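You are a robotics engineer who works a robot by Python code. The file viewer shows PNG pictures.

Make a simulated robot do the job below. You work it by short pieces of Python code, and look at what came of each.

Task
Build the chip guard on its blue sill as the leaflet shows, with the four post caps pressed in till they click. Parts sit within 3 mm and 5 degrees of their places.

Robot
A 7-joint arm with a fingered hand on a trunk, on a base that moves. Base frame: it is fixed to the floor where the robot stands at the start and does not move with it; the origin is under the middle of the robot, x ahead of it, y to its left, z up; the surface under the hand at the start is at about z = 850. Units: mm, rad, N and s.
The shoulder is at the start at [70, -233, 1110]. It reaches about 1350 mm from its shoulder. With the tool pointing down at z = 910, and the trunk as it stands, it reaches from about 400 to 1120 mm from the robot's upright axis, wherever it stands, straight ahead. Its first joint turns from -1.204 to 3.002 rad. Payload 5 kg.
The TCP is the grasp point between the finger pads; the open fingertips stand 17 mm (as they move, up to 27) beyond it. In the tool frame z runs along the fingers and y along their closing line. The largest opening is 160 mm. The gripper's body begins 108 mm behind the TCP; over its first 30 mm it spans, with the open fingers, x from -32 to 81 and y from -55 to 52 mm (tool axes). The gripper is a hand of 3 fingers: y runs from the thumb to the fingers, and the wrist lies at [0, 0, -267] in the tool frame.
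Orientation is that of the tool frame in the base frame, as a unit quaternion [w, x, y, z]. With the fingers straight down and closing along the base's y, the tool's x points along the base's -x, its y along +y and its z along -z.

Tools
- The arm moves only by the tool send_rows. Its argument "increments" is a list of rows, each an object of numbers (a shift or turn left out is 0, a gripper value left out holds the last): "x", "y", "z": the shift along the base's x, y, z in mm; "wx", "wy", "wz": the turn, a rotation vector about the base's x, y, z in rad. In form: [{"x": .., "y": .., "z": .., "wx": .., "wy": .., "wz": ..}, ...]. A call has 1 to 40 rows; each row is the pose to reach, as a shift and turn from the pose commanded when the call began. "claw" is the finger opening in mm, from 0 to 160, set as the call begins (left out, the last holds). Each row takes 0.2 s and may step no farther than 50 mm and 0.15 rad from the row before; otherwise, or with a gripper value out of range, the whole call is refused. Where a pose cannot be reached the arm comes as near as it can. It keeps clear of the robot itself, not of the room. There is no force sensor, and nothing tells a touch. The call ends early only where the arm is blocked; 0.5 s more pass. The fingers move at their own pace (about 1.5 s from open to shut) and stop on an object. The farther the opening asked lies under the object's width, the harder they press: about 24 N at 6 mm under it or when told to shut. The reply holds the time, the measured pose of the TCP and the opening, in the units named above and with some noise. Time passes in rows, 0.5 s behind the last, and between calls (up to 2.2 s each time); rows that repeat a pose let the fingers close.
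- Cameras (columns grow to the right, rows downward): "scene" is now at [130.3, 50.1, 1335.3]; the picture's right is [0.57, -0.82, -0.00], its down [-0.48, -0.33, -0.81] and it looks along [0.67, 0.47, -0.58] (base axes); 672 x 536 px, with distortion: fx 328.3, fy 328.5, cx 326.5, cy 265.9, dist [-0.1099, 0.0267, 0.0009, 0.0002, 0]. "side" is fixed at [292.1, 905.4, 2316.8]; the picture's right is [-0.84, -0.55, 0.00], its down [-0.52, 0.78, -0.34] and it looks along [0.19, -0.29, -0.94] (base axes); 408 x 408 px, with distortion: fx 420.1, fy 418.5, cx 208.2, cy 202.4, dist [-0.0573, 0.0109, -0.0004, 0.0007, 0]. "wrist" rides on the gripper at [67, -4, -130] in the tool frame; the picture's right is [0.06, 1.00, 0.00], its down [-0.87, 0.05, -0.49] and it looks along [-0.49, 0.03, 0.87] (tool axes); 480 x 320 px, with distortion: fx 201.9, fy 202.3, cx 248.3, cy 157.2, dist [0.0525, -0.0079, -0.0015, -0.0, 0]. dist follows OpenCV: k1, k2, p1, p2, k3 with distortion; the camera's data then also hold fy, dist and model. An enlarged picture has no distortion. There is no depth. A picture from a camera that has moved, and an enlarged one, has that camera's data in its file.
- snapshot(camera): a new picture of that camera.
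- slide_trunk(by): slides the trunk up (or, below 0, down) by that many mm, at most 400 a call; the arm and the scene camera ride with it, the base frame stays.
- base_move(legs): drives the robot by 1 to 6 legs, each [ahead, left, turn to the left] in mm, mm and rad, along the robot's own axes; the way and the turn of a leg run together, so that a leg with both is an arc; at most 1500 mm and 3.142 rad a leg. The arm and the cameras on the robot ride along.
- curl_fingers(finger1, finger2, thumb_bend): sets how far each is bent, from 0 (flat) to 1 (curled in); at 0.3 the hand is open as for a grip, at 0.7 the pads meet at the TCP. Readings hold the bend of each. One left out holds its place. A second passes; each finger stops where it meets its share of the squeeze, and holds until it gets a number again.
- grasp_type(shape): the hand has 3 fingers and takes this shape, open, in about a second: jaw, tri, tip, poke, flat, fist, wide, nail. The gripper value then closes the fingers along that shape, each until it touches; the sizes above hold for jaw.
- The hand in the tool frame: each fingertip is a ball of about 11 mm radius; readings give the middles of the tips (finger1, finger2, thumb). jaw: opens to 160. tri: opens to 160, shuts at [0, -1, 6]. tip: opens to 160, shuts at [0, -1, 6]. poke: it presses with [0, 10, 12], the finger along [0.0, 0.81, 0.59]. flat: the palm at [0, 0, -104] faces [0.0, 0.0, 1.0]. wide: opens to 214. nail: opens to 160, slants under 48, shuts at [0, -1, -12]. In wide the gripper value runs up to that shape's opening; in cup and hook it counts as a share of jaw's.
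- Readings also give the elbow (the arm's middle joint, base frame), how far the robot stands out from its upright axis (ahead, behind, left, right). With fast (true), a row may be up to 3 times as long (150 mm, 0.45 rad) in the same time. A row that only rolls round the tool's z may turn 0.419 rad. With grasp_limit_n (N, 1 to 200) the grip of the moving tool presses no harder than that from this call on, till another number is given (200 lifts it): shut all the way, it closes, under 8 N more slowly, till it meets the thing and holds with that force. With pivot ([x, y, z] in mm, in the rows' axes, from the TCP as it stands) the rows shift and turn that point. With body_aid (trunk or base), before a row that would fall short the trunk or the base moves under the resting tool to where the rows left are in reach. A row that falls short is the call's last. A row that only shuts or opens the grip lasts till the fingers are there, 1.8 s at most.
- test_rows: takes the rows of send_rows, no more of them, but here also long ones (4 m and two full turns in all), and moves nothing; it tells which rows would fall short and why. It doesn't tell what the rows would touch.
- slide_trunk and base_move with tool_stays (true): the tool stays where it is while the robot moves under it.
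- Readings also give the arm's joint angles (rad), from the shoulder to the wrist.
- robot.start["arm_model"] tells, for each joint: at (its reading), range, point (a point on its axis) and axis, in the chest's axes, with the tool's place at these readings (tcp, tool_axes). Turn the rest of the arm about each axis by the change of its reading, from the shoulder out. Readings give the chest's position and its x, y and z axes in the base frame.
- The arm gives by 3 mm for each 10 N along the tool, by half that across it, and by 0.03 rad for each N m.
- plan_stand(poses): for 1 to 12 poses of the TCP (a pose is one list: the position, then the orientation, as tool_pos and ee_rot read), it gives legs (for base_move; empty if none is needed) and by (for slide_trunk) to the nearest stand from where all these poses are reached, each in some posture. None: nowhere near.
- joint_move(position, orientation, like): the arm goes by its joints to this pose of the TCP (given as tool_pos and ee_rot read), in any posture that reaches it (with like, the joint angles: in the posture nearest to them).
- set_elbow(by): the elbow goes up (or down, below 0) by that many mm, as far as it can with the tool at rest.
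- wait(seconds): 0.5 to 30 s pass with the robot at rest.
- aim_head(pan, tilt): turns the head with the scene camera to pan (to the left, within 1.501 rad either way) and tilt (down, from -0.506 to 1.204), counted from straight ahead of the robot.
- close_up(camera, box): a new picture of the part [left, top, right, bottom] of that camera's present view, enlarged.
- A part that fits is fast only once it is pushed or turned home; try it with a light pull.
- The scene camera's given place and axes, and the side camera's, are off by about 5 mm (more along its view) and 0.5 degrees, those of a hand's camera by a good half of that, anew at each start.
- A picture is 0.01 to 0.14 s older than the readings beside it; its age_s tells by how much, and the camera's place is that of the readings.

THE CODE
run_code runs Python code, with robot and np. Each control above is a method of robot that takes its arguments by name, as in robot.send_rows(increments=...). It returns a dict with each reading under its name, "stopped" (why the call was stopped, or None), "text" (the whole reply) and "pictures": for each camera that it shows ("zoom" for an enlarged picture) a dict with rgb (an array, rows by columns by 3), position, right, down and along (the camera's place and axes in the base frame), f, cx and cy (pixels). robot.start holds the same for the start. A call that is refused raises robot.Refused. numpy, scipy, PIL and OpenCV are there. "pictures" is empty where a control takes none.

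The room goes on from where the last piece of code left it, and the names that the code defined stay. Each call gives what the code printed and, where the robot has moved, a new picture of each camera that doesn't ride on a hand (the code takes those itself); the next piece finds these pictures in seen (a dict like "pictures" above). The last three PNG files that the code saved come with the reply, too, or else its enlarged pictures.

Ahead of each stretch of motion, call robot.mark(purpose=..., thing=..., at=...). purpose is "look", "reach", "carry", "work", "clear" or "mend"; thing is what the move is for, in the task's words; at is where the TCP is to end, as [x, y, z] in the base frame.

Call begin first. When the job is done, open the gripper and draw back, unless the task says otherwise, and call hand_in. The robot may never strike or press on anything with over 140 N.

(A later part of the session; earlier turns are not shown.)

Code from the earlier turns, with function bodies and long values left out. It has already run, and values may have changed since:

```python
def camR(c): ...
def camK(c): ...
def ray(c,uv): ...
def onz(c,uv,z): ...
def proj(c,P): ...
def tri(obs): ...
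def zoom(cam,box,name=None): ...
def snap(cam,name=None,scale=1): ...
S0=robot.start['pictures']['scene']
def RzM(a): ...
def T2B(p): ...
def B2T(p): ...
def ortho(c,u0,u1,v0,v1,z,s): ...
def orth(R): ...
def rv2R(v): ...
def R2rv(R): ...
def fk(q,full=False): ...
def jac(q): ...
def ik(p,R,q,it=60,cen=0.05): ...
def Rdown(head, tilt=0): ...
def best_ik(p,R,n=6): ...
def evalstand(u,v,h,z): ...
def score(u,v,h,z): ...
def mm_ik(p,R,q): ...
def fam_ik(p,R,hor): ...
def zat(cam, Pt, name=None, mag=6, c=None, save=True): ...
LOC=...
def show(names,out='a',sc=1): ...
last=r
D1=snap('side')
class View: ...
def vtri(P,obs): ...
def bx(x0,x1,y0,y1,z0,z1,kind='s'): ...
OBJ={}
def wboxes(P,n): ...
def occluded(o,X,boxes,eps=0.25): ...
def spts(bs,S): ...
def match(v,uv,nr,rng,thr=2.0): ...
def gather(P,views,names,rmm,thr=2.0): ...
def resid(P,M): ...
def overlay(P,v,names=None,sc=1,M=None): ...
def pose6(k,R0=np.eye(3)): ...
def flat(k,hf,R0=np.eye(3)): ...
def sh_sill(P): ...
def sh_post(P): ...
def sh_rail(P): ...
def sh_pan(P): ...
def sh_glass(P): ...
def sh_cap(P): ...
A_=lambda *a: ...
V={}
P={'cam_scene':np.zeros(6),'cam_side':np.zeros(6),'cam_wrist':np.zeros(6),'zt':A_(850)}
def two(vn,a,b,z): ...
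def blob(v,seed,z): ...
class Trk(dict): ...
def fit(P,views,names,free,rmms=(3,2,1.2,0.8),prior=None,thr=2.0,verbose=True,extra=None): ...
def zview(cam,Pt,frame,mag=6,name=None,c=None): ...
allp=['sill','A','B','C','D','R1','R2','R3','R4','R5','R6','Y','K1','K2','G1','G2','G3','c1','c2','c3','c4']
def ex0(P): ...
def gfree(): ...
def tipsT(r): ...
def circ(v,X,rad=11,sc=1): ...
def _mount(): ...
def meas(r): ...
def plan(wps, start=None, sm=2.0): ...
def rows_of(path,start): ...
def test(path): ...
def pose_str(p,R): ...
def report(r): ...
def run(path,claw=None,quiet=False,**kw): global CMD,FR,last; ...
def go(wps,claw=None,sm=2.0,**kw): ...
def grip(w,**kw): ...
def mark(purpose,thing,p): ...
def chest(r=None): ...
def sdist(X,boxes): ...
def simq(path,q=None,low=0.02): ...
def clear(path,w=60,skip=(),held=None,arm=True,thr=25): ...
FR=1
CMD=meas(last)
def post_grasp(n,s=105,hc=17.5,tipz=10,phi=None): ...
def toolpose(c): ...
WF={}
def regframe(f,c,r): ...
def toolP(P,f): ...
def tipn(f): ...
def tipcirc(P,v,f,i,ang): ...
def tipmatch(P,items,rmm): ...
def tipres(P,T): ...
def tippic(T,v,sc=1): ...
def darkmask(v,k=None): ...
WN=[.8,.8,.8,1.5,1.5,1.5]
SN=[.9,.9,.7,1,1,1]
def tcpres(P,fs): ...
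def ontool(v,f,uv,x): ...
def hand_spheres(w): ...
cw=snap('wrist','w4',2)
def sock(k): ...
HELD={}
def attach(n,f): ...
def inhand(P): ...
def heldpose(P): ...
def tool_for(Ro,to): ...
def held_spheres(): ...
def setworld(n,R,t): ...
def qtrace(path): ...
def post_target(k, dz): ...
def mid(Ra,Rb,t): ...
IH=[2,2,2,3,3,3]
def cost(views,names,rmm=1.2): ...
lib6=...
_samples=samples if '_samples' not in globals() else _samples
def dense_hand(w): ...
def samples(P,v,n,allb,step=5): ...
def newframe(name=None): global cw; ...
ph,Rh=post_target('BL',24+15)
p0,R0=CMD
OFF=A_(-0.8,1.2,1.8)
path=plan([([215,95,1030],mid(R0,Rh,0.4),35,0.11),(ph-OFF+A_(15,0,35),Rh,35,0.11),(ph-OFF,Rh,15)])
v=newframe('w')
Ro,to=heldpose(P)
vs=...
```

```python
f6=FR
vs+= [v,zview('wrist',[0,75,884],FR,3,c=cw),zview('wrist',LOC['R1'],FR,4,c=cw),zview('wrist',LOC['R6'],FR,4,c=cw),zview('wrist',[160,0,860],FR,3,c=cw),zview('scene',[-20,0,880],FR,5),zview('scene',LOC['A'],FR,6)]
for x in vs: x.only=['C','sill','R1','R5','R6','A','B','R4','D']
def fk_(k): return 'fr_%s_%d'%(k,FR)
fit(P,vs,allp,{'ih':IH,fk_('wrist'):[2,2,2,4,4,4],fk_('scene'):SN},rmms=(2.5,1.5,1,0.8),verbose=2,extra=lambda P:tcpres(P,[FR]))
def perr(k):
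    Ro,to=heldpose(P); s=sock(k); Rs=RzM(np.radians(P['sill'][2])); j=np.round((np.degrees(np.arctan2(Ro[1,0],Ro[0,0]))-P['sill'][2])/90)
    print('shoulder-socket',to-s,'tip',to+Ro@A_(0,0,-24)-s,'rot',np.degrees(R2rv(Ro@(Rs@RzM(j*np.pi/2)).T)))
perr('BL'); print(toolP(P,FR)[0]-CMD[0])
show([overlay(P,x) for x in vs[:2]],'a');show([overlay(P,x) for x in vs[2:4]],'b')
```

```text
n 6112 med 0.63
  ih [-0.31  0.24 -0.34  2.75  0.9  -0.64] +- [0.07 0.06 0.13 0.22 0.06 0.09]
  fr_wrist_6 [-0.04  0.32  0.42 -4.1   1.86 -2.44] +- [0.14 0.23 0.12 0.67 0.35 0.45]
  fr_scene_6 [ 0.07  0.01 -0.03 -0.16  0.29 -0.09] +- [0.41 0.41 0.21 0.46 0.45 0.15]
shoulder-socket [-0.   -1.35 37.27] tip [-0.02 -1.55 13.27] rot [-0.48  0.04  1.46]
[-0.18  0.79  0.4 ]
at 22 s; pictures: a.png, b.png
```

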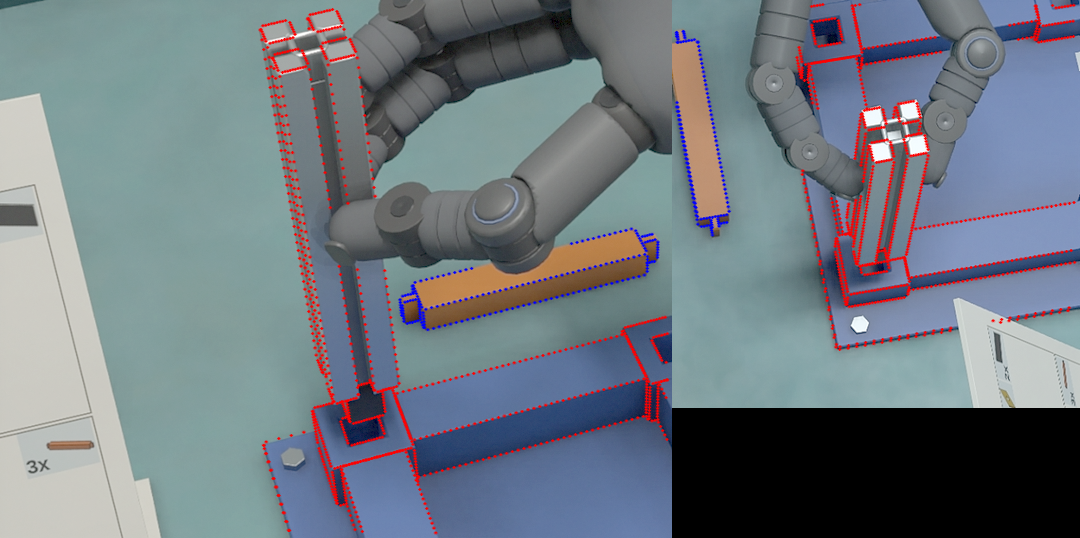

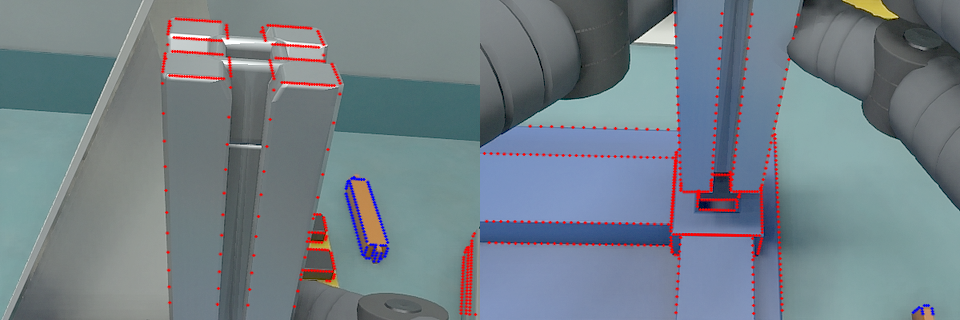

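```python
def corr(Rd,td):
    # commanded tool pose that puts the held thing at (Rd,td)
    Ro,to=heldpose(P); p,R=toolP(P,HELD['f']); D=Rd@Ro.T
    return CMD[0]+(D@(p-to)+td-p),D@CMD[1]
def post_R():
    Ro,to=heldpose(P); j=np.round((np.degrees(np.arctan2(Ro[1,0],Ro[0,0]))-P['sill'][2])/90)
    return RzM(np.radians(P['sill'][2]+90*j))
CAL={f6:vs}
pc,Rc_=corr(post_R(),sock('BL'))
mark('work','post',pc)
r=go([(pc+A_(0,0,30),Rc_,5),(pc+A_(0,0,18),Rc_,5),(pc+A_(0,0,-1.5),Rc_,7)],sm=1.0)
def post_look(k,n,rm=(2,1.2,0.8),pic=True):
    v=newframe(); Ro,to=heldpose(P)
    vs=[zview('scene',to+Ro@A_(0,0,70),FR,6),zview('side',to+Ro@A_(0,0,60),FR,6),zview('wrist',to+Ro@A_(0,0,165),FR,2.5,c=cw),zview('wrist',to+Ro@A_(0,0,-5),FR,3,c=cw),v,zview('scene',[-10,0,880],FR,5)]
    fit(P,vs,[n,'sill','R1','R5'],{'ih':IH,fk_('wrist'):[2,2,2,4,4,4],fk_('scene'):SN},rmms=rm,verbose=2,extra=lambda P:tcpres(P,[FR]))
    perr(k); print('tool-cmd',toolP(P,FR)[0]-CMD[0],'score',round(cost(vs,[n]),2))
    if pic: show([overlay(P,x) for x in vs[:2]]+[np.vstack([overlay(P,vs[2])[:218],overlay(P,vs[3])])],'a')
    return vs
vs=post_look('BL','C')
show([zview('scene',sock('BL'),FR,12).rgb],'b')
```

```text
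t=23.8 TCP [ 70.6  60.5 990.4] meas-cmd [-0.6 -0.5  2.5] rot(deg) [-0.12 -0.29  0.21] w 26.2 stopped: None
   q [1.206, 1.152, -1.532, 1.943, -0.4, 0.541, 2.555] elbow [-288. -532. 1246.] chest z 1338.6 tips [[14.7, 22.5, 5.9], [-14.9, 23.3, 6.2], [0.3, -23.9, 3.2]]
n 3632 med 0.62
  ih [-0.12  0.34 -0.93  2.23  0.78 -0.58] +- [0.07 0.07 0.26 0.24 0.11 0.1 ]
  fr_wrist_7 [ 1.03  0.34  0.64 -3.03  3.03 -4.18] +- [0.25 0.43 0.27 1.79 1.21 1.23]
  fr_scene_7 [-0.27 -0.19  0.12  0.07  0.06  0.16] +- [0.52 0.51 0.32 0.58 0.59 0.52]
shoulder-socket [ 0.09 -0.36  0.63] tip [  0.18  -0.44 -23.37] rot [-0.19 -0.23 -0.37]
tool-cmd [-0.6   1.26  2.17] score 0.69
at 24 s; pictures: scene, side, a.png, b.png
```

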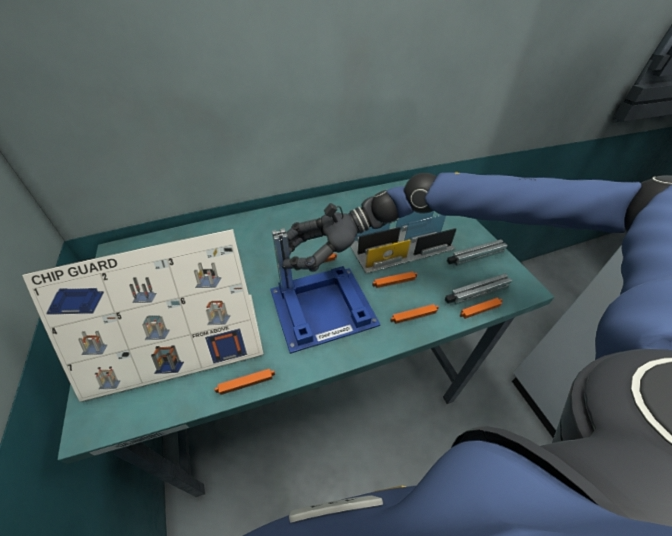

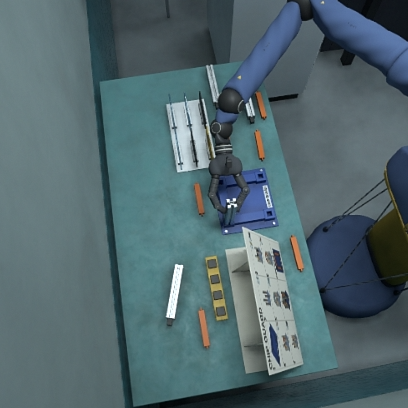

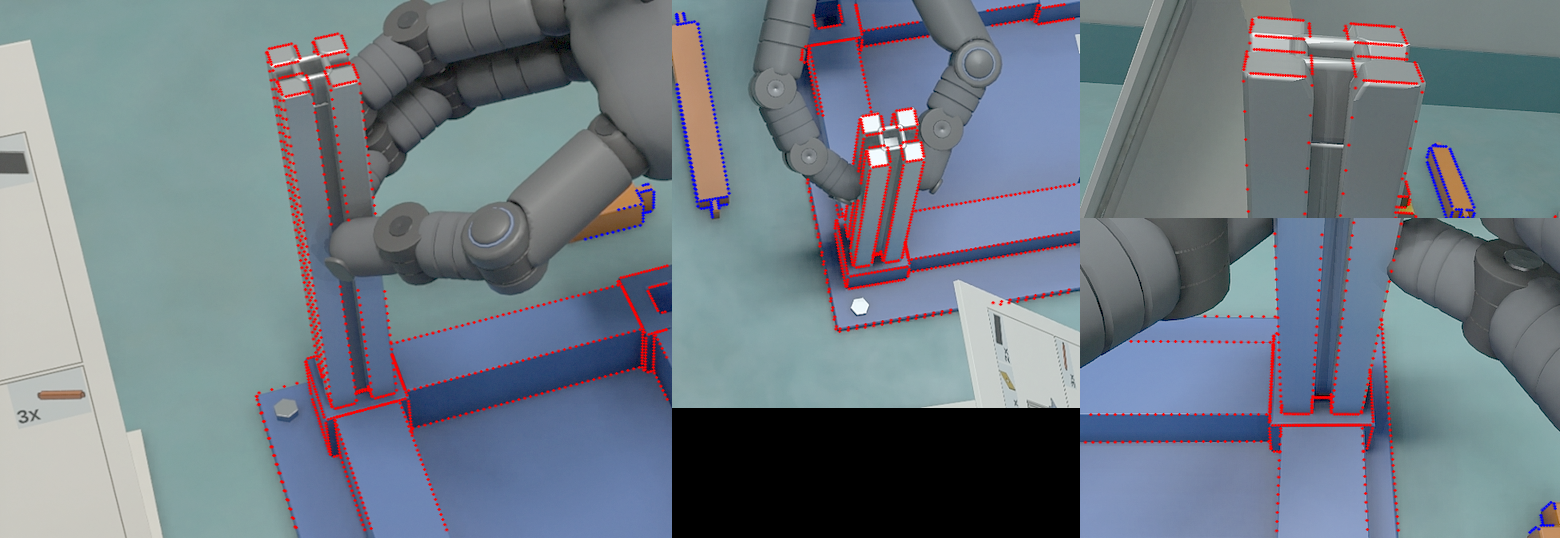

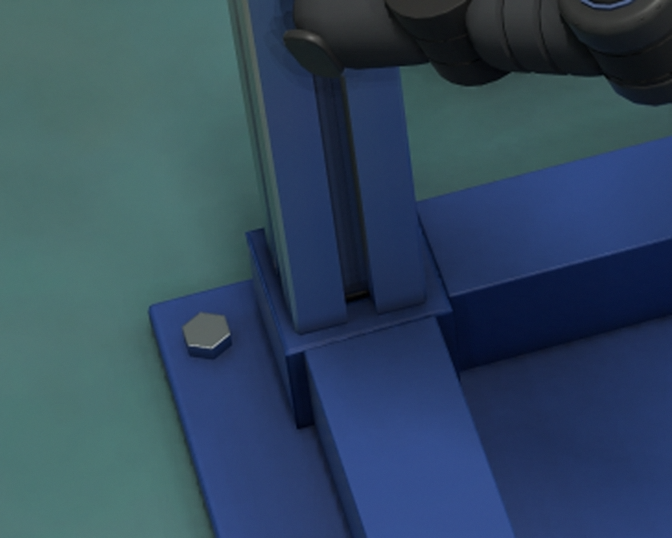

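```python
CAL[FR]=vs
mark('clear','post',CMD[0]-CMD[1][:,2]*60)
r=grip(56)
n=HELD['n']; setworld(n,post_R(),sock('BL')); HELD.clear()
v=newframe()
vs=[zview('scene',sock('BL')+A_(0,0,80),FR,6),zview('side',sock('BL')+A_(0,0,60),FR,6),zview('wrist',sock('BL')+A_(0,0,165),FR,2.5,c=cw),zview('wrist',sock('BL'),FR,3,c=cw),v,zview('scene',[-10,0,880],FR,5)]
fit(P,vs,[n,'sill','R1','R5'],{'wC':[1,1,1,1,1,2],fk_('wrist'):[2,2,2,4,4,4],fk_('scene'):SN},rmms=(1.5,1,0.8),verbose=2,extra=lambda P:tcpres(P,[FR])); print(P['wC'][:3]-sock('BL'))
CAL[FR]=vs
g,Rg=post_grasp('D',s=100,hc=18.5,tipz=5.8); pre=g-Rg[:,2]*80; p0,R0=CMD
path=plan([(p0-R0[:,2]*55,R0,30),([185,20,1090],Rdown(140,30)),([270,170,1060],Rdown(215,-5)),(pre-Rg[:,2]*15,Rg),(pre,Rg,20)])
print(clear(path,56,thr=60)); print(qtrace(path)[::3]); print(test(path))
```

```text
t=25.1 TCP [ 71.   62.7 990.7] meas-cmd [-0.2  1.7  2.8] rot(deg) [ 0.01 -0.2   0.35] w 55.6 stopped: None
   q [1.204, 1.15, -1.532, 1.941, -0.4, 0.539, 2.555] elbow [-285. -533. 1248.] chest z 1338.5 tips [[15.2, 38.9, 6.3], [-14.4, 37.2, 6.3], [0.5, -39.3, 5.3]]
n 3690 med 0.68
  wC [ 70.76  70.93 884.64   0.02   0.12   0.13] +- [0.13 0.12 0.21 0.06 0.07 0.24]
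  fr_wrist_8 [ 0.98 -0.04  1.01  0.38  3.39 -1.24] +- [0.24 0.43 0.27 1.8  1.16 1.16]
  fr_scene_8 [-0.33 -0.16  0.25  0.22 -0.11  0.06] +- [0.52 0.51 0.32 0.58 0.59 0.52]
[ 0.01 -0.18  0.62]
29 rows; near: {('hand', 'C'): (13.4, 0), ('hand', 'D'): (53.7, 28)}
   sim q [ 1.87  0.29 -2.23  1.45 -0.66  0.34  0.07] elbow [ -16. -159. 1475.] maxerr 0.000
[[   1.2     1.16   -1.53    1.93   -0.4     0.56    2.55 -288.09 -538.2  1243.79    0.  ]
 [   1.33    1.15   -1.55    1.85   -0.61    0.69    2.43 -276.62 -536.96 1275.24    0.  ]
 [   1.61    0.94   -1.7     1.65   -1.02    0.79    2.06 -171.32 -465.02 1346.08    0.  ]
 [   1.83    0.67   -1.93    1.43   -1.31    0.85    1.65  -88.65 -352.49 1444.6     0.  ]
 [   1.93    0.48   -2.08    1.34   -1.37    0.81    1.31  -53.98 -259.26 1499.05    0.  ]
 [   1.96    0.38   -2.13    1.35   -1.29    0.71    1.07  -43.34 -209.07 1521.83    0.  ]
 [   1.99    0.31   -2.16    1.4    -1.18    0.58    0.85  -40.17 -173.32 1539.75    0.  ]
 [   2.      0.27   -2.19    1.46   -1.04    0.43    0.62  -39.32 -153.12 1548.77    0.  ]
 [   1.94    0.3    -2.2     1.49   -0.83    0.35    0.32  -29.59 -164.4  1516.61    0.  ]
 [   1.87    0.29   -2.23    1.46   -0.67    0.34    0.07  -17.3  -161.07 1478.26    0.  ]]
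every row is in reach
at 25 s; pictures: scene, side, 178_zoom.png, 179_zoom.png, 181_zoom.png
```

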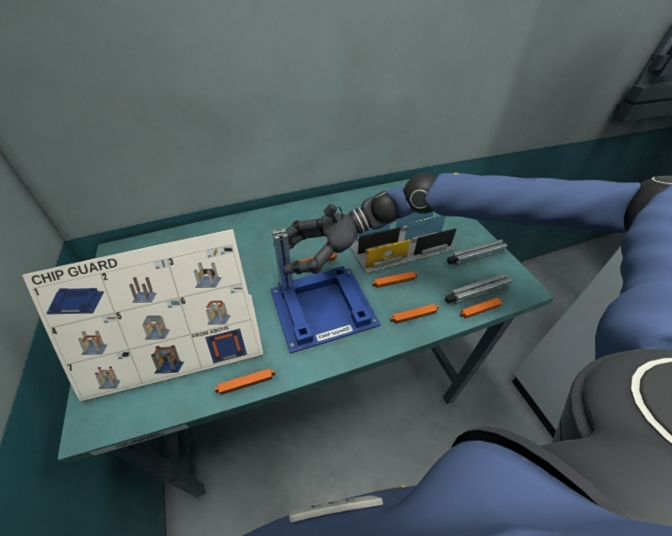

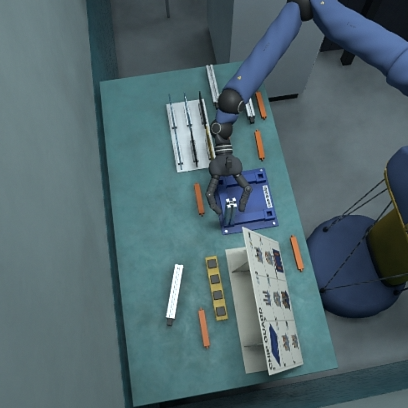

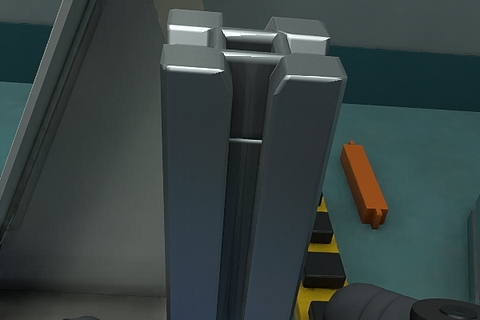

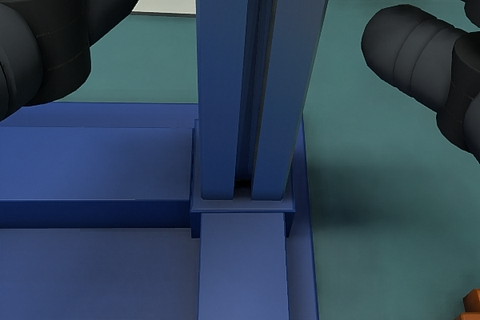

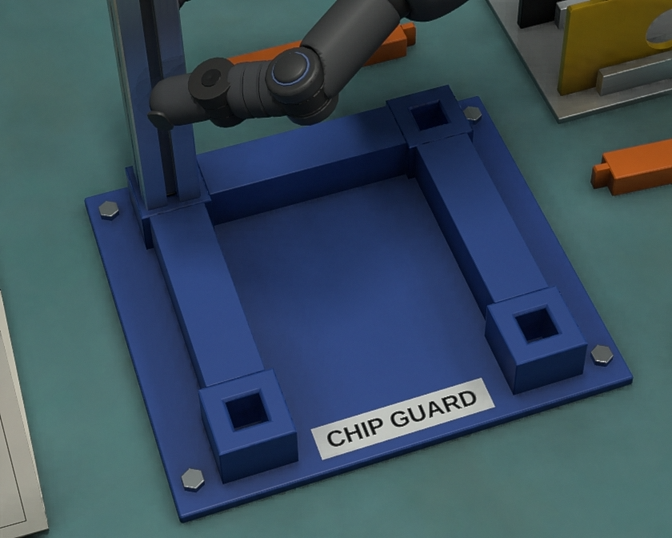

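```python
OFF=A_(-0.6,1.2,2.0)
mark('reach','post',g)
path=plan([(p0-R0[:,2]*55,R0,30),([185,20,1080],Rdown(140,30)),([270,170,1040],Rdown(215,-5)),(pre-OFF-Rg[:,2]*15,Rg),(pre-OFF,Rg,20)])
print(clear(path,56,thr=60))
r=run(path)
def look_flat(n,others=(),pts=None,mag=2.5,pic=True,sig=[2,2,1]):
    v=newframe(); R,t=OBJ[n][1](P)
    pts=pts if pts is not None else [t+R@A_(0,0,150),t+R@A_(0,0,20)]
    vs=[v]+[zview('wrist',x,FR,mag,c=cw) for x in pts]
    old=P[n].copy()
    fit(P,vs,[n]+list(others),{fk_('wrist'):[1,1,1,2,2,2],n:[0.4,0.4,0.15]},rmms=(3,2,1.2,0.8),verbose=2,extra=lambda P:tcpres(P,[FR]))
    off=toolP(P,FR)[0]-CMD[0]
    print('moved',P[n]-old,'tool-cmd',off,np.degrees(R2rv(toolP(P,FR)[1]@CMD[1].T)),'score',round(cost(vs,[n]),2))
    if pic: show([overlay(P,x) for x in vs[:3]],'a')
    return vs,off
vs,OFF=look_flat('D',['R6','c1','c2','c3','c4']); CAL[FR]=vs
```

```text
29 rows; near: {('hand', 'C'): (13.4, 0), ('hand', 'D'): (51.5, 28)}
   sim q [ 1.86  0.29 -2.23  1.45 -0.66  0.34  0.07] elbow [ -16. -159. 1475.] maxerr 0.000
t=31.2 TCP [281.1 250.  949.6] meas-cmd [-2.1 -0.5  1. ] rot(deg) [-0.18  0.27  0.1 ] w 55.8 stopped: None
   q [1.855, 0.305, -2.19, 1.468, -0.7, 0.323, 0.045] elbow [ -17. -163. 1472.] chest z 1340.0 tips [[15.2, 38.9, 6.3], [-14.4, 37.2, 6.3], [-0.4, -40.4, 4.5]]
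n 522 med 0.66
  fr_wrist_9 [ 1.12 -0.91 -0.04  0.35 -0.37 -0.36] +- [0.47 0.43 0.36 1.62 1.57 1.52]
  D [ 321.77  374.95 -107.44] +- [0.29 0.28 0.09]
moved [ 0.29 -0.13  0.07] tool-cmd [-1.44  0.99  1.06] [0.07 0.23 0.2 ] score 0.78
at 31 s; pictures: scene, side, a.png
```

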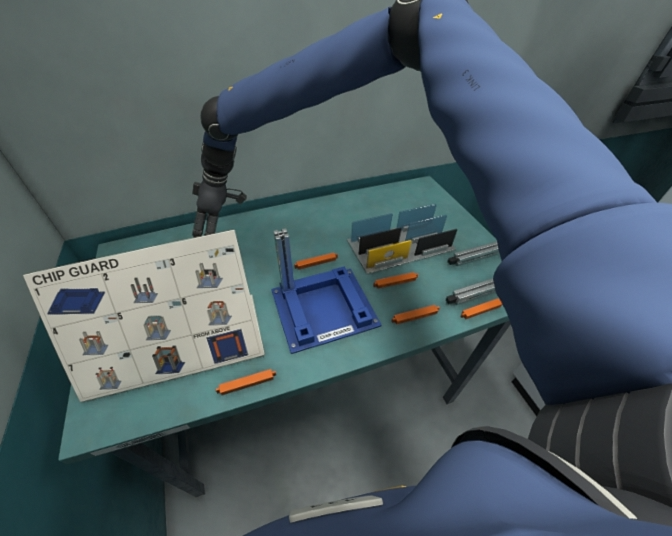

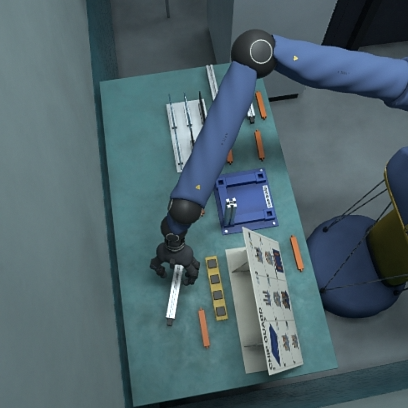

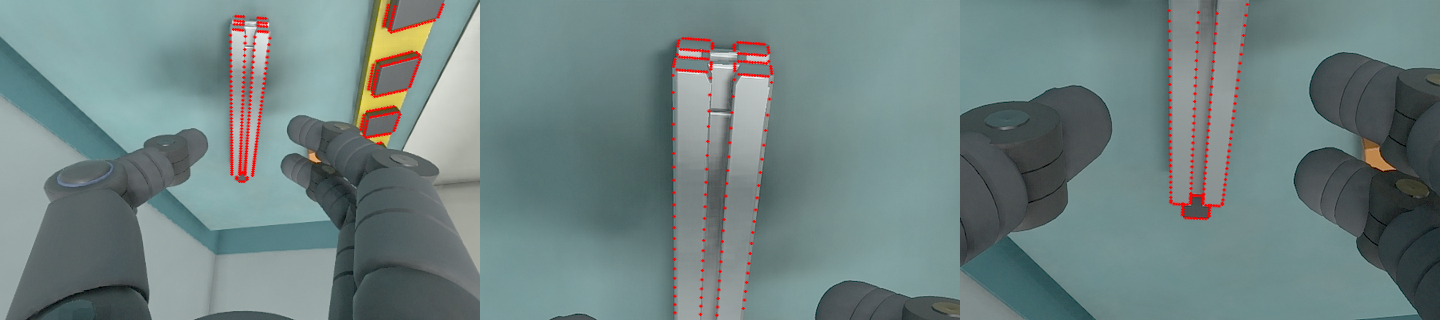

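```python
g,Rg=post_grasp('D',s=100,hc=18,tipz=5.8); OFF=A_(-1,1,1.3)
r=go([(g-OFF-Rg[:,2]*25,Rg,35),(g-OFF,Rg,15)])
r=run([CMD]*2,0)
v=newframe('w')
fit(P,[v],['D'],{fk_('wrist'):WN},rmms=(2,1),verbose=2)
attach('D',FR); P['ih']=A_(-0.3,0.3,-0.4,2,0.9,-0.5)
ph,Rh=post_target('FL',24+12); p0,R0=CMD; OFF=A_(-0.4,1,1)
path=plan([(p0+A_(0,0,40),R0,22),([265,150,1030],Rdown(210,0),40,0.125),([170,-30,1075],Rdown(135,38),40,0.125),(ph-OFF+A_(35,-55,35),Rh,40,0.125),(ph-OFF+A_(0,0,15),Rh,30),(ph-OFF,Rh,15)])
print(clear(path,30,skip=('D',),held=held_spheres(),thr=60)); print(qtrace(path)[::4]); print(test(path))
```

```text
t=32.7 TCP [291.6 277.1 875.3] meas-cmd [-0.6  0.4  1.7] rot(deg) [-0.18  0.27  0.04] w 55.8 stopped: None
   q [1.751, 0.243, -2.203, 1.374, -0.658, 0.286, 0.026] elbow [  -0. -126. 1420.] chest z 1340.9 tips [[15.7, 38.6, 6.6], [-14.4, 37.2, 6.3], [-0.4, -40.4, 4.5]]
t=34.6 TCP [292.7 278.  873.6] meas-cmd [0.5 1.3 0. ] rot(deg) [-0.01  0.09  0.01] w 25.5 stopped: None
   q [1.749, 0.243, -2.203, 1.372, -0.658, 0.288, 0.026] elbow [  -2. -128. 1419.] chest z 1340.9 tips [[15.4, 23.0, 5.7], [-14.7, 22.5, 5.5], [0.3, -23.6, 4.3]]
n 203 med 0.72
  fr_wrist_11 [-0.84  0.48  0.05  0.25  0.73 -0.27] +- [0.22 0.39 0.48 1.42 1.34 1.4 ]
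33 rows; near: {('hand', 'c2'): (58.3, 0), ('hand', 'table'): (7.1, 0), ('held', 'table'): (3.2, 0), ('held', 'C'): (40.9, 24), ('hand', 'C'): (35.2, 25), ('held', 'sill'): (11.6, 32)}
   sim q [ 1.15  1.35 -1.54  2.25 -0.35  0.44  2.57] elbow [-382. -578. 1277.] maxerr 0.000
[[   1.75    0.25   -2.2     1.37   -0.66    0.29    0.02    2.24 -130.51 1416.6     0.  ]
 [   1.85    0.27   -2.17    1.43   -0.84    0.31    0.26  -10.7  -145.26 1471.64    0.  ]
 [   1.94    0.28   -2.16    1.41   -1.12    0.42    0.6   -24.52 -146.97 1518.24    0.  ]
 [   1.92    0.35   -2.13    1.34   -1.29    0.63    0.85  -30.19 -187.3  1506.68    0.  ]
 [   1.88    0.47   -2.08    1.29   -1.41    0.81    1.09  -44.89 -252.53 1481.06    0.  ]
 [   1.82    0.67   -1.97    1.35   -1.45    0.91    1.44  -86.32 -349.2  1441.65    0.  ]
 [   1.53    1.09   -1.6     1.81   -1.      0.8     2.14 -238.68 -514.15 1327.79    0.  ]
 [   1.22    1.39   -1.51    2.18   -0.42    0.57    2.58 -395.98 -584.31 1293.93    0.  ]
 [   1.15    1.35   -1.54    2.25   -0.35    0.44    2.57 -382.33 -578.47 1276.79    0.  ]]
every row is in reach
at 35 s; pictures: scene, side, w.png
```

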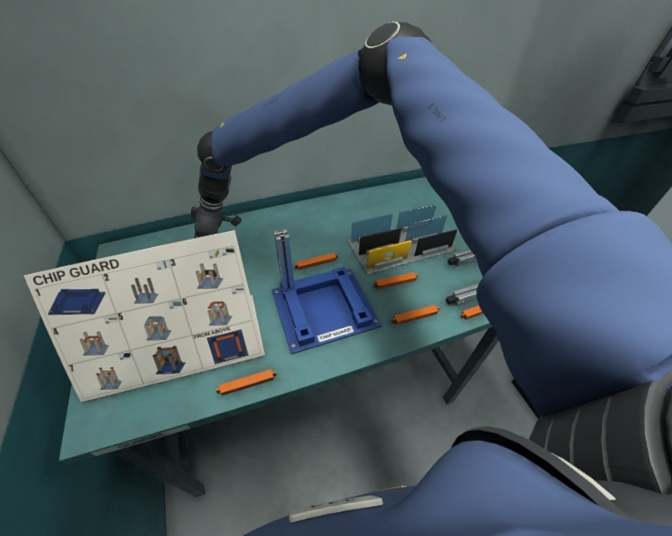

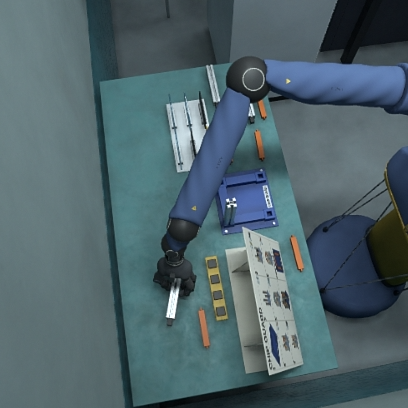

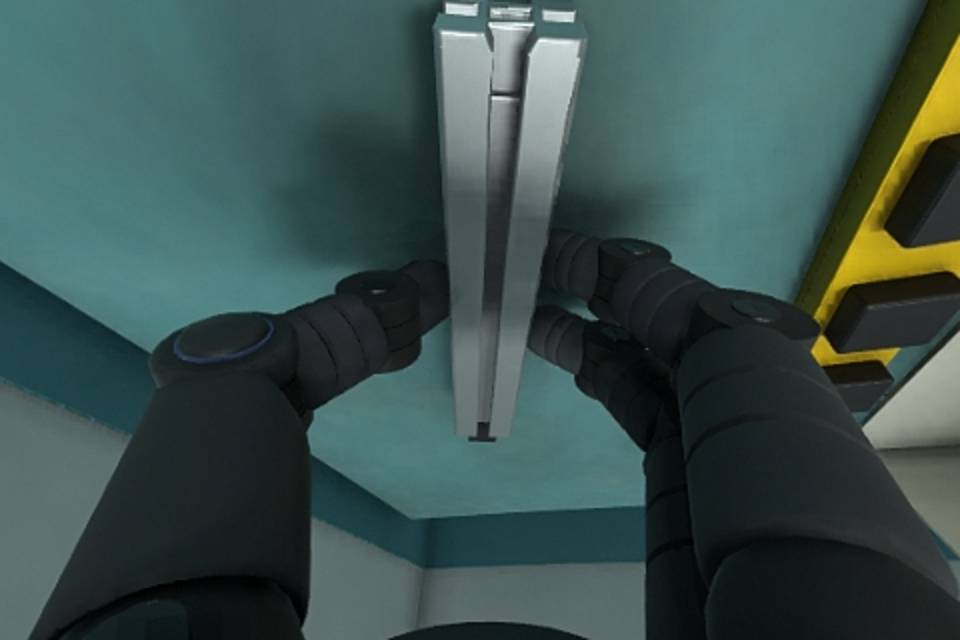

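```python
path=plan([(p0+A_(0,0,40),R0,22),([265,150,1030],Rdown(205,3),40,0.125),([160,-45,1075],Rdown(130,45),40,0.125),(ph-OFF+A_(25,-55,35),Rh,40,0.125),(ph-OFF+A_(0,0,15),Rh,30),(ph-OFF,Rh,15)])
print(clear(path,30,skip=('D',),held=held_spheres(),thr=60))
mark('carry','post',post_target('FL',0)[0])
r=run(path)
vs=post_look('FL','D',rm=(3,2,1.2,0.8))
```

```text
33 rows; near: {('hand', 'c2'): (58.3, 0), ('hand', 'table'): (7.1, 0), ('held', 'table'): (3.2, 0), ('held', 'C'): (49.1, 25), ('hand', 'C'): (43.5, 25), ('held', 'sill'): (11.6, 32)}
   sim q [ 1.13  1.35 -1.51  2.25 -0.36  0.44  2.56] elbow [-383. -578. 1274.] maxerr 0.000
t=41.6 TCP [ -80.8   61.7 1021.6] meas-cmd [-2.   1.8  1.2] rot(deg) [-0.14 -0.24 -0.02] w 24.4 stopped: None
   q [1.258, 1.344, -1.658, 2.26, -0.326, 0.422, 2.574] elbow [-379. -578. 1290.] chest z 1342.4 tips [[15.7, 22.1, 5.9], [-14.7, 22.5, 5.5], [0.3, -23.6, 4.3]]
n 3350 med 0.68
  ih [-0.61  0.33 -0.01  0.2  -0.08  0.64] +- [0.08 0.07 0.28 0.22 0.1  0.1 ]
  fr_wrist_12 [-0.78 -0.27  1.1  -0.88  0.06 -0.26] +- [0.26 0.44 0.3  1.67 1.11 1.23]
  fr_scene_12 [-0.3   0.04  0.71 -0.07 -0.15  0.15] +- [0.47 0.49 0.32 0.56 0.54 0.54]
shoulder-socket [-1.4  -0.95 34.92] tip [-1.5  -1.4  10.93] rot [-1.08  0.21 -2.08]
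tool-cmd [-1.56  1.64  0.4 ] score 0.66
at 42 s; pictures: scene, side, a.png
```

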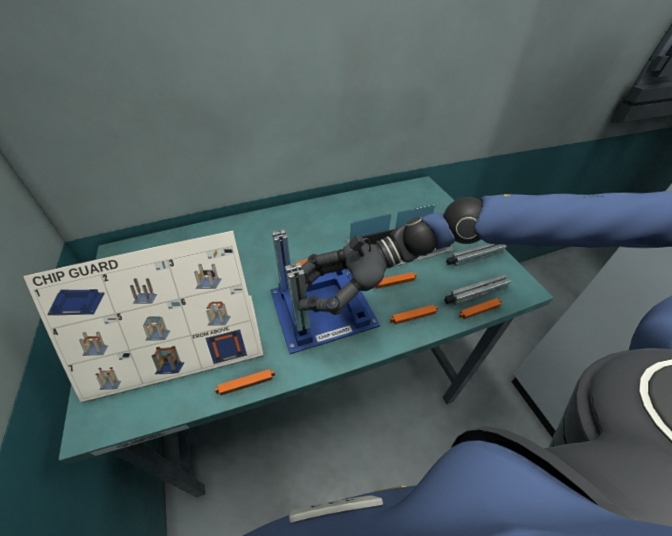

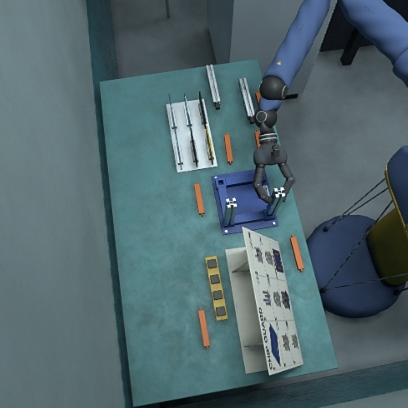

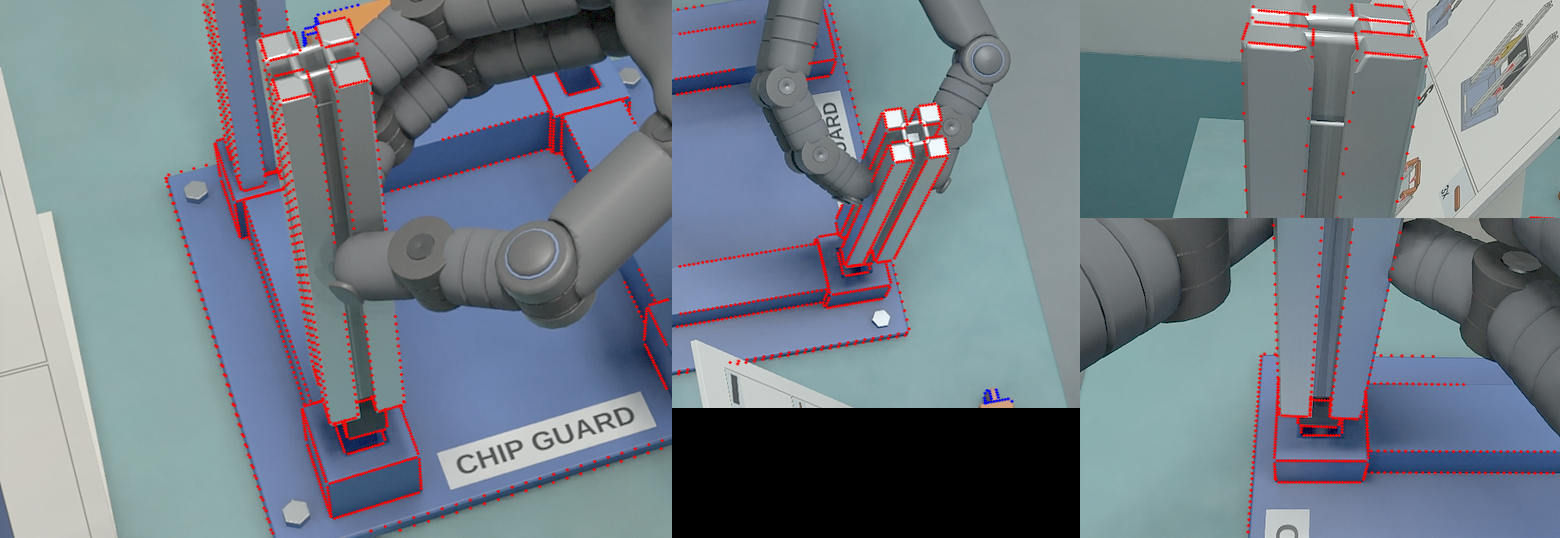

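```python
CAL[FR]=vs
def post_seat(k):
    pc,Rc_=corr(post_R(),sock(k)+A_(0,0,0.6))
    mark('work','post',pc)
    return go([(pc+A_(0,0,29),Rc_,4),(pc+A_(0,0,18),Rc_,5),(pc+A_(0,0,-3),Rc_,7)],sm=1.0)
r=post_seat('FL')
vs=post_look('FL','D')
```

```text
t=43.5 TCP [-78.5  59.8 987.5] meas-cmd [-1.   0.9  4.5] rot(deg) [ 0.41 -0.09  0.11] w 24.8 stopped: None
   q [1.257, 1.311, -1.731, 2.201, -0.284, 0.478, 2.51] elbow [-364. -570. 1277.] chest z 1338.2 tips [[15.7, 22.1, 5.9], [-15.8, 21.6, 6.1], [0.3, -23.6, 4.3]]
n 3070 med 0.66
  ih [-0.54  0.1  -0.07 -0.27 -0.78  0.82] +- [0.08 0.07 0.26 0.24 0.11 0.11]
  fr_wrist_13 [-0.44 -0.46  0.12 -2.58 -2.04  0.77] +- [0.27 0.43 0.3  1.79 1.15 1.22]
  fr_scene_13 [-0.34  0.17  0.52 -0.09 -0.19  0.66] +- [0.5  0.48 0.33 0.54 0.57 0.56]
shoulder-socket [ 0.04 -0.42  1.11] tip [  0.06  -0.5  -22.89] rot [-0.21 -0.04 -0.46]
tool-cmd [-1.37  1.6   3.79] score 0.6
at 44 s; pictures: scene, side, a.png
```

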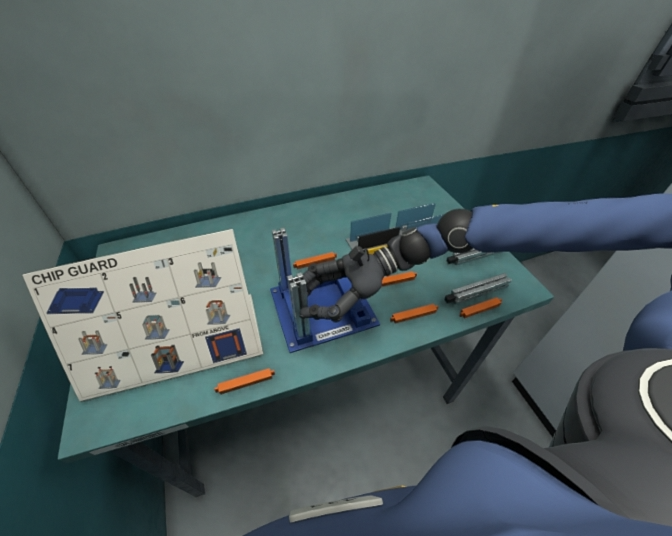

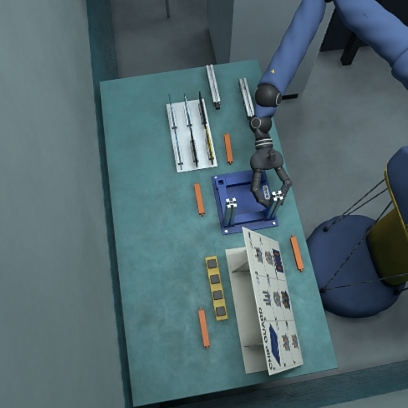

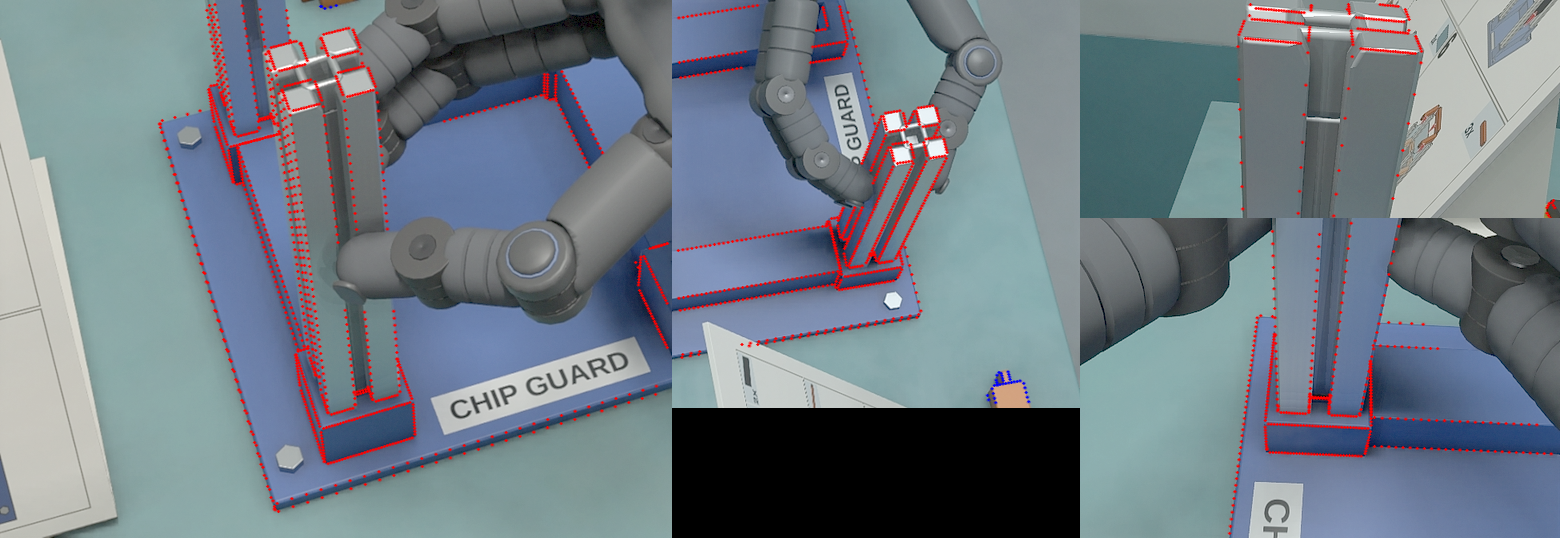

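```python
def post_release(k):
    mark('clear','post',CMD[0]-CMD[1][:,2]*55)
    r=grip(56)
    n=HELD['n']; setworld(n,post_R(),sock(k)); HELD.clear()
    v=newframe()
    vs=[zview('scene',sock(k)+A_(0,0,80),FR,6),zview('side',sock(k)+A_(0,0,60),FR,6),zview('wrist',sock(k)+A_(0,0,165),FR,2.5,c=cw),zview('wrist',sock(k),FR,3,c=cw),v,zview('scene',[-10,0,880],FR,5)]
    fit(P,vs,[n,'sill','R1','R5'],{'w'+n:[1,1,1,1,1,2],fk_('wrist'):[2,2,2,4,4,4],fk_('scene'):SN},rmms=(1.5,1,0.8),verbose=2,extra=lambda P:tcpres(P,[FR])); print(P['w'+n][:3]-sock(k))
    CAL[FR]=vs
    show([zview('scene',sock(k),FR,12).rgb],'b')
post_release('FL')
g,Rg=post_grasp('B',s=100,hc=18,tipz=5.8); pre=g-Rg[:,2]*70; p0,R0=CMD; OFF=A_(-1,1,1.3)
path=plan([(p0-R0[:,2]*55,R0,30),([-50,-170,1050],Rdown(140,32)),([0,-430,1020],Rdown(215,-3)),(pre-OFF,Rg)])
print(clear(path,56,thr=60)); print(qtrace(path)[::3]); print(test(path))
```

```text
t=44.9 TCP [-79.3  61.7 983.8] meas-cmd [-1.8  2.8  0.8] rot(deg) [ 0.2  -0.01  0.1 ] w 55.3 stopped: None
   q [1.255, 1.309, -1.731, 2.201, -0.284, 0.476, 2.508] elbow [-362. -570. 1276.] chest z 1337.8 tips [[15.2, 37.3, 7.1], [-15.2, 37.8, 6.8], [-0.1, -40.2, 5.0]]
n 3205 med 0.58
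  wD [-79.06  69.23 884.25   0.09   0.16   1.29] +- [0.13 0.1  0.23 0.05 0.07 0.22]
  fr_wrist_14 [ 0.28 -0.66  1.71 -0.49  4.78 -1.29] +- [0.25 0.44 0.3  1.88 1.1  1.24]
  fr_scene_14 [ 0.25  0.23  0.7  -0.21  0.41  0.47] +- [0.5  0.47 0.33 0.53 0.56 0.55]
[0.18 0.12 0.23]
30 rows; near: {('hand', 'D'): (12.5, 0), ('hand', 'B'): (43.0, 29)}
   sim q [ 2.18  1.31 -2.52  1.35 -1.23  0.57 -1.53] elbow [-377. -582. 1405.] maxerr 0.000
[[   1.26    1.32   -1.73    2.19   -0.29    0.5     2.51 -365.13 -578.18 1275.28    0.  ]
 [   1.37    1.38   -1.71    2.13   -0.54    0.66    2.38 -389.57 -588.63 1301.75    0.  ]
 [   1.58    1.28   -1.71    2.01   -1.06    0.75    1.99 -335.04 -570.25 1332.91    0.  ]
 [   1.77    1.16   -1.8     1.92   -1.47    0.68    1.59 -277.55 -540.52 1379.72    0.  ]
 [   2.09    1.09   -2.19    1.9    -1.47    0.6     1.17 -275.46 -526.07 1458.21    0.  ]
 [   2.21    1.13   -2.32    1.9    -1.47    0.44    0.74 -306.74 -539.65 1470.9     0.  ]
 [   2.29    1.24   -2.37    1.9    -1.46    0.26    0.29 -359.33 -567.61 1450.21    0.  ]
 [   2.35    1.38   -2.4     1.85   -1.41    0.14   -0.22 -419.27 -593.51 1406.52    0.  ]
 [   2.32    1.42   -2.43    1.68   -1.34    0.25   -0.79 -432.12 -598.55 1387.61    0.  ]
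 [   2.22    1.35   -2.49    1.44   -1.26    0.47   -1.35 -399.38 -589.23 1398.43    0.  ]]
every row is in reach
at 45 s; pictures: scene, side, b.png
```

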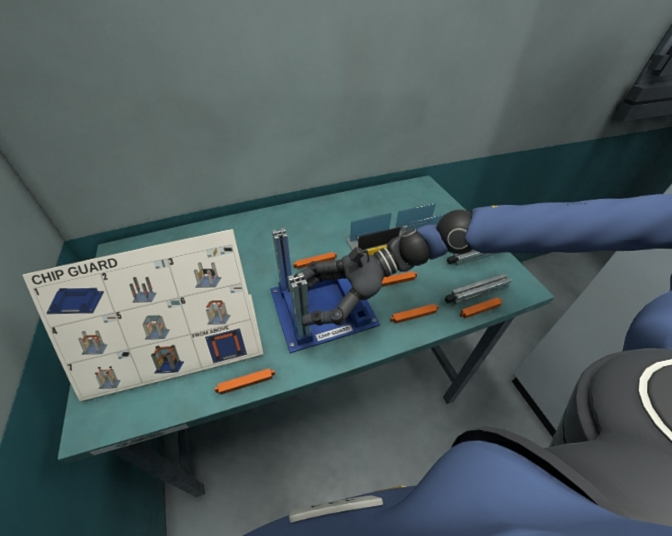

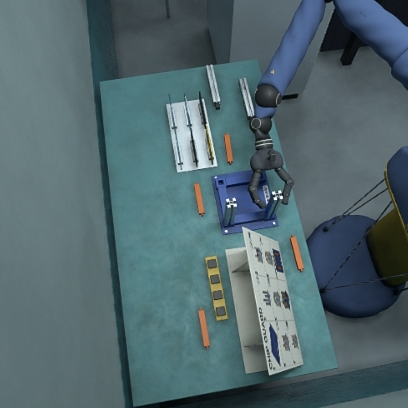

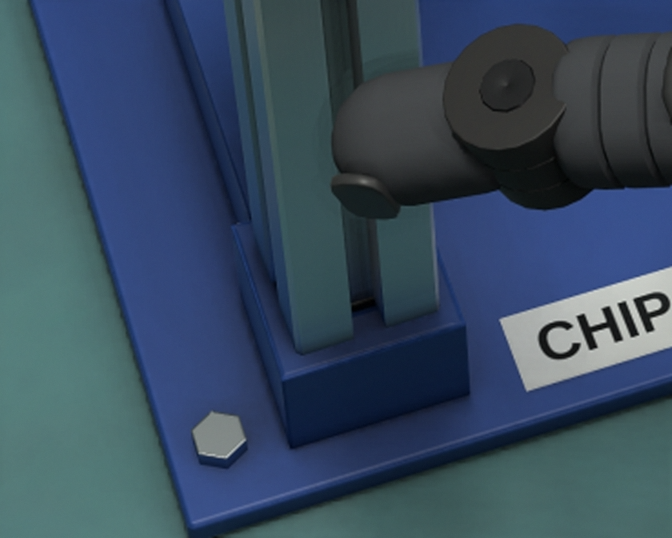

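```python
sv_=View(snap('scene'),'scene',FR); dv_=View(D1,'side',0)
print('side floor',dv_.onz(P,[(298,96),(270,100)],0))
print('scene floor',sv_.onz(P,[(514,381),(555,432)],0))
print('s0 floor',View(S0,'scene',0).onz(P,[(560,480),(595,535)],0))
o,d=sv_.ray(P,[(630,112),(640,125),(660,55)]); print(o,d)
z1=zoom('scene',[500,20,672,200]); show([z1['rgb'],D1['rgb']],'a')
```

```text
side floor [[-623.76 -963.37    0.  ]
 [-435.96 -961.05    0.  ]]
scene floor [[-153.51 -962.97    0.  ]
 [-430.72 -982.47    0.  ]]
s0 floor [[-153.67 -956.14    0.  ]
 [-330.55 -956.39    0.  ]]
[-502.01  148.69 1545.95] [[ 0.45 -0.86 -0.24]
 [ 0.42 -0.87 -0.25]
 [ 0.47 -0.87 -0.13]]
at 45 s; pictures: a.png
```

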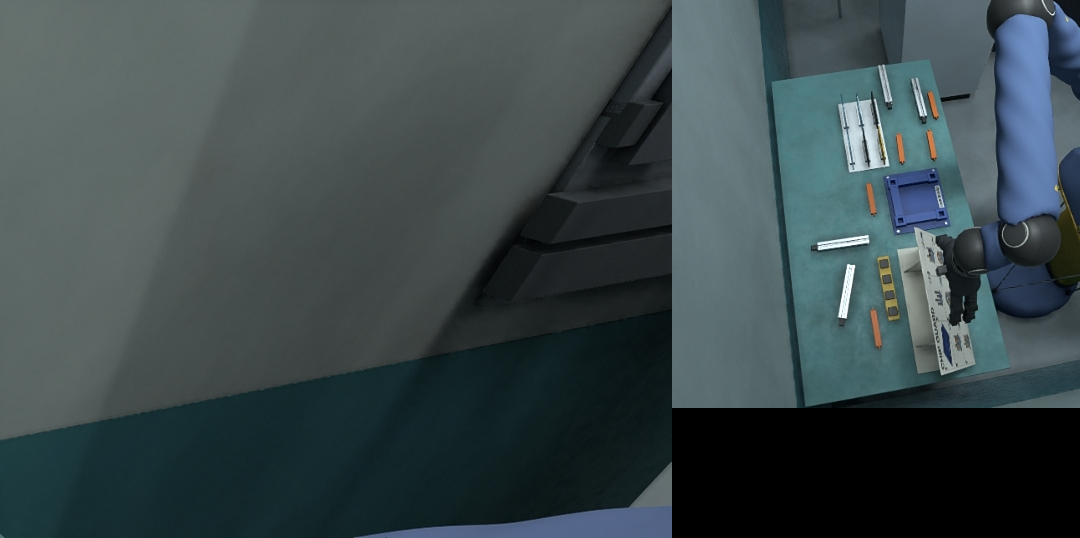

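```python
g,Rg=post_grasp('B',s=100,hc=18.5,tipz=5.8)
path=plan([(p0-R0[:,2]*55,R0,30),([-50,-170,1050],Rdown(140,34)),([0,-430,1010],Rdown(215,0)),(pre-OFF,Rg),(g-OFF-Rg[:,2]*20,Rg,30),(g-OFF,Rg,12)])
print(clear(path,56,thr=40))
mark('reach','post',g)
r=run(path)
vs,off=look_flat('B',['K2','A']); print(toolP(P,FR)[0]-post_grasp('B',s=100,hc=18,tipz=5.8)[0])
```

```text
34 rows; near: {('hand', 'D'): (12.5, 0), ('hand', 'B'): (12.4, 31), ('hand', 'table'): (1.9, 33)}
   sim q [ 2.07  1.29 -2.54  1.4  -1.07  0.55 -1.44] elbow [-364. -579. 1392.] maxerr 0.000
t=52.0 TCP [  27.8 -531.9  874.9] meas-cmd [-1.3  1.3  0.8] rot(deg) [ 0.06 -0.07  0.17] w 55.2 stopped: None
   q [1.869, 1.358, -2.21, 1.393, -1.211, 0.463, -1.503] elbow [-384. -580. 1360.] chest z 1337.6 tips [[15.4, 37.7, 6.2], [-14.7, 38.5, 6.5], [-0.1, -40.2, 5.0]]
n 670 med 1.07
  fr_wrist_15 [-0.76  0.65  0.17  0.24  1.67 -0.14] +- [0.36 0.38 0.29 1.49 1.32 1.45]
  B [  27.08 -430.43  -89.29] +- [0.18 0.28 0.09]
moved [ 0.19 -0.27  0.05] tool-cmd [-1.9  1.8  1.1] [0.   0.03 0.12] score 0.65
[-1.17  1.06  0.3 ]
at 52 s; pictures: scene, side, a.png
```

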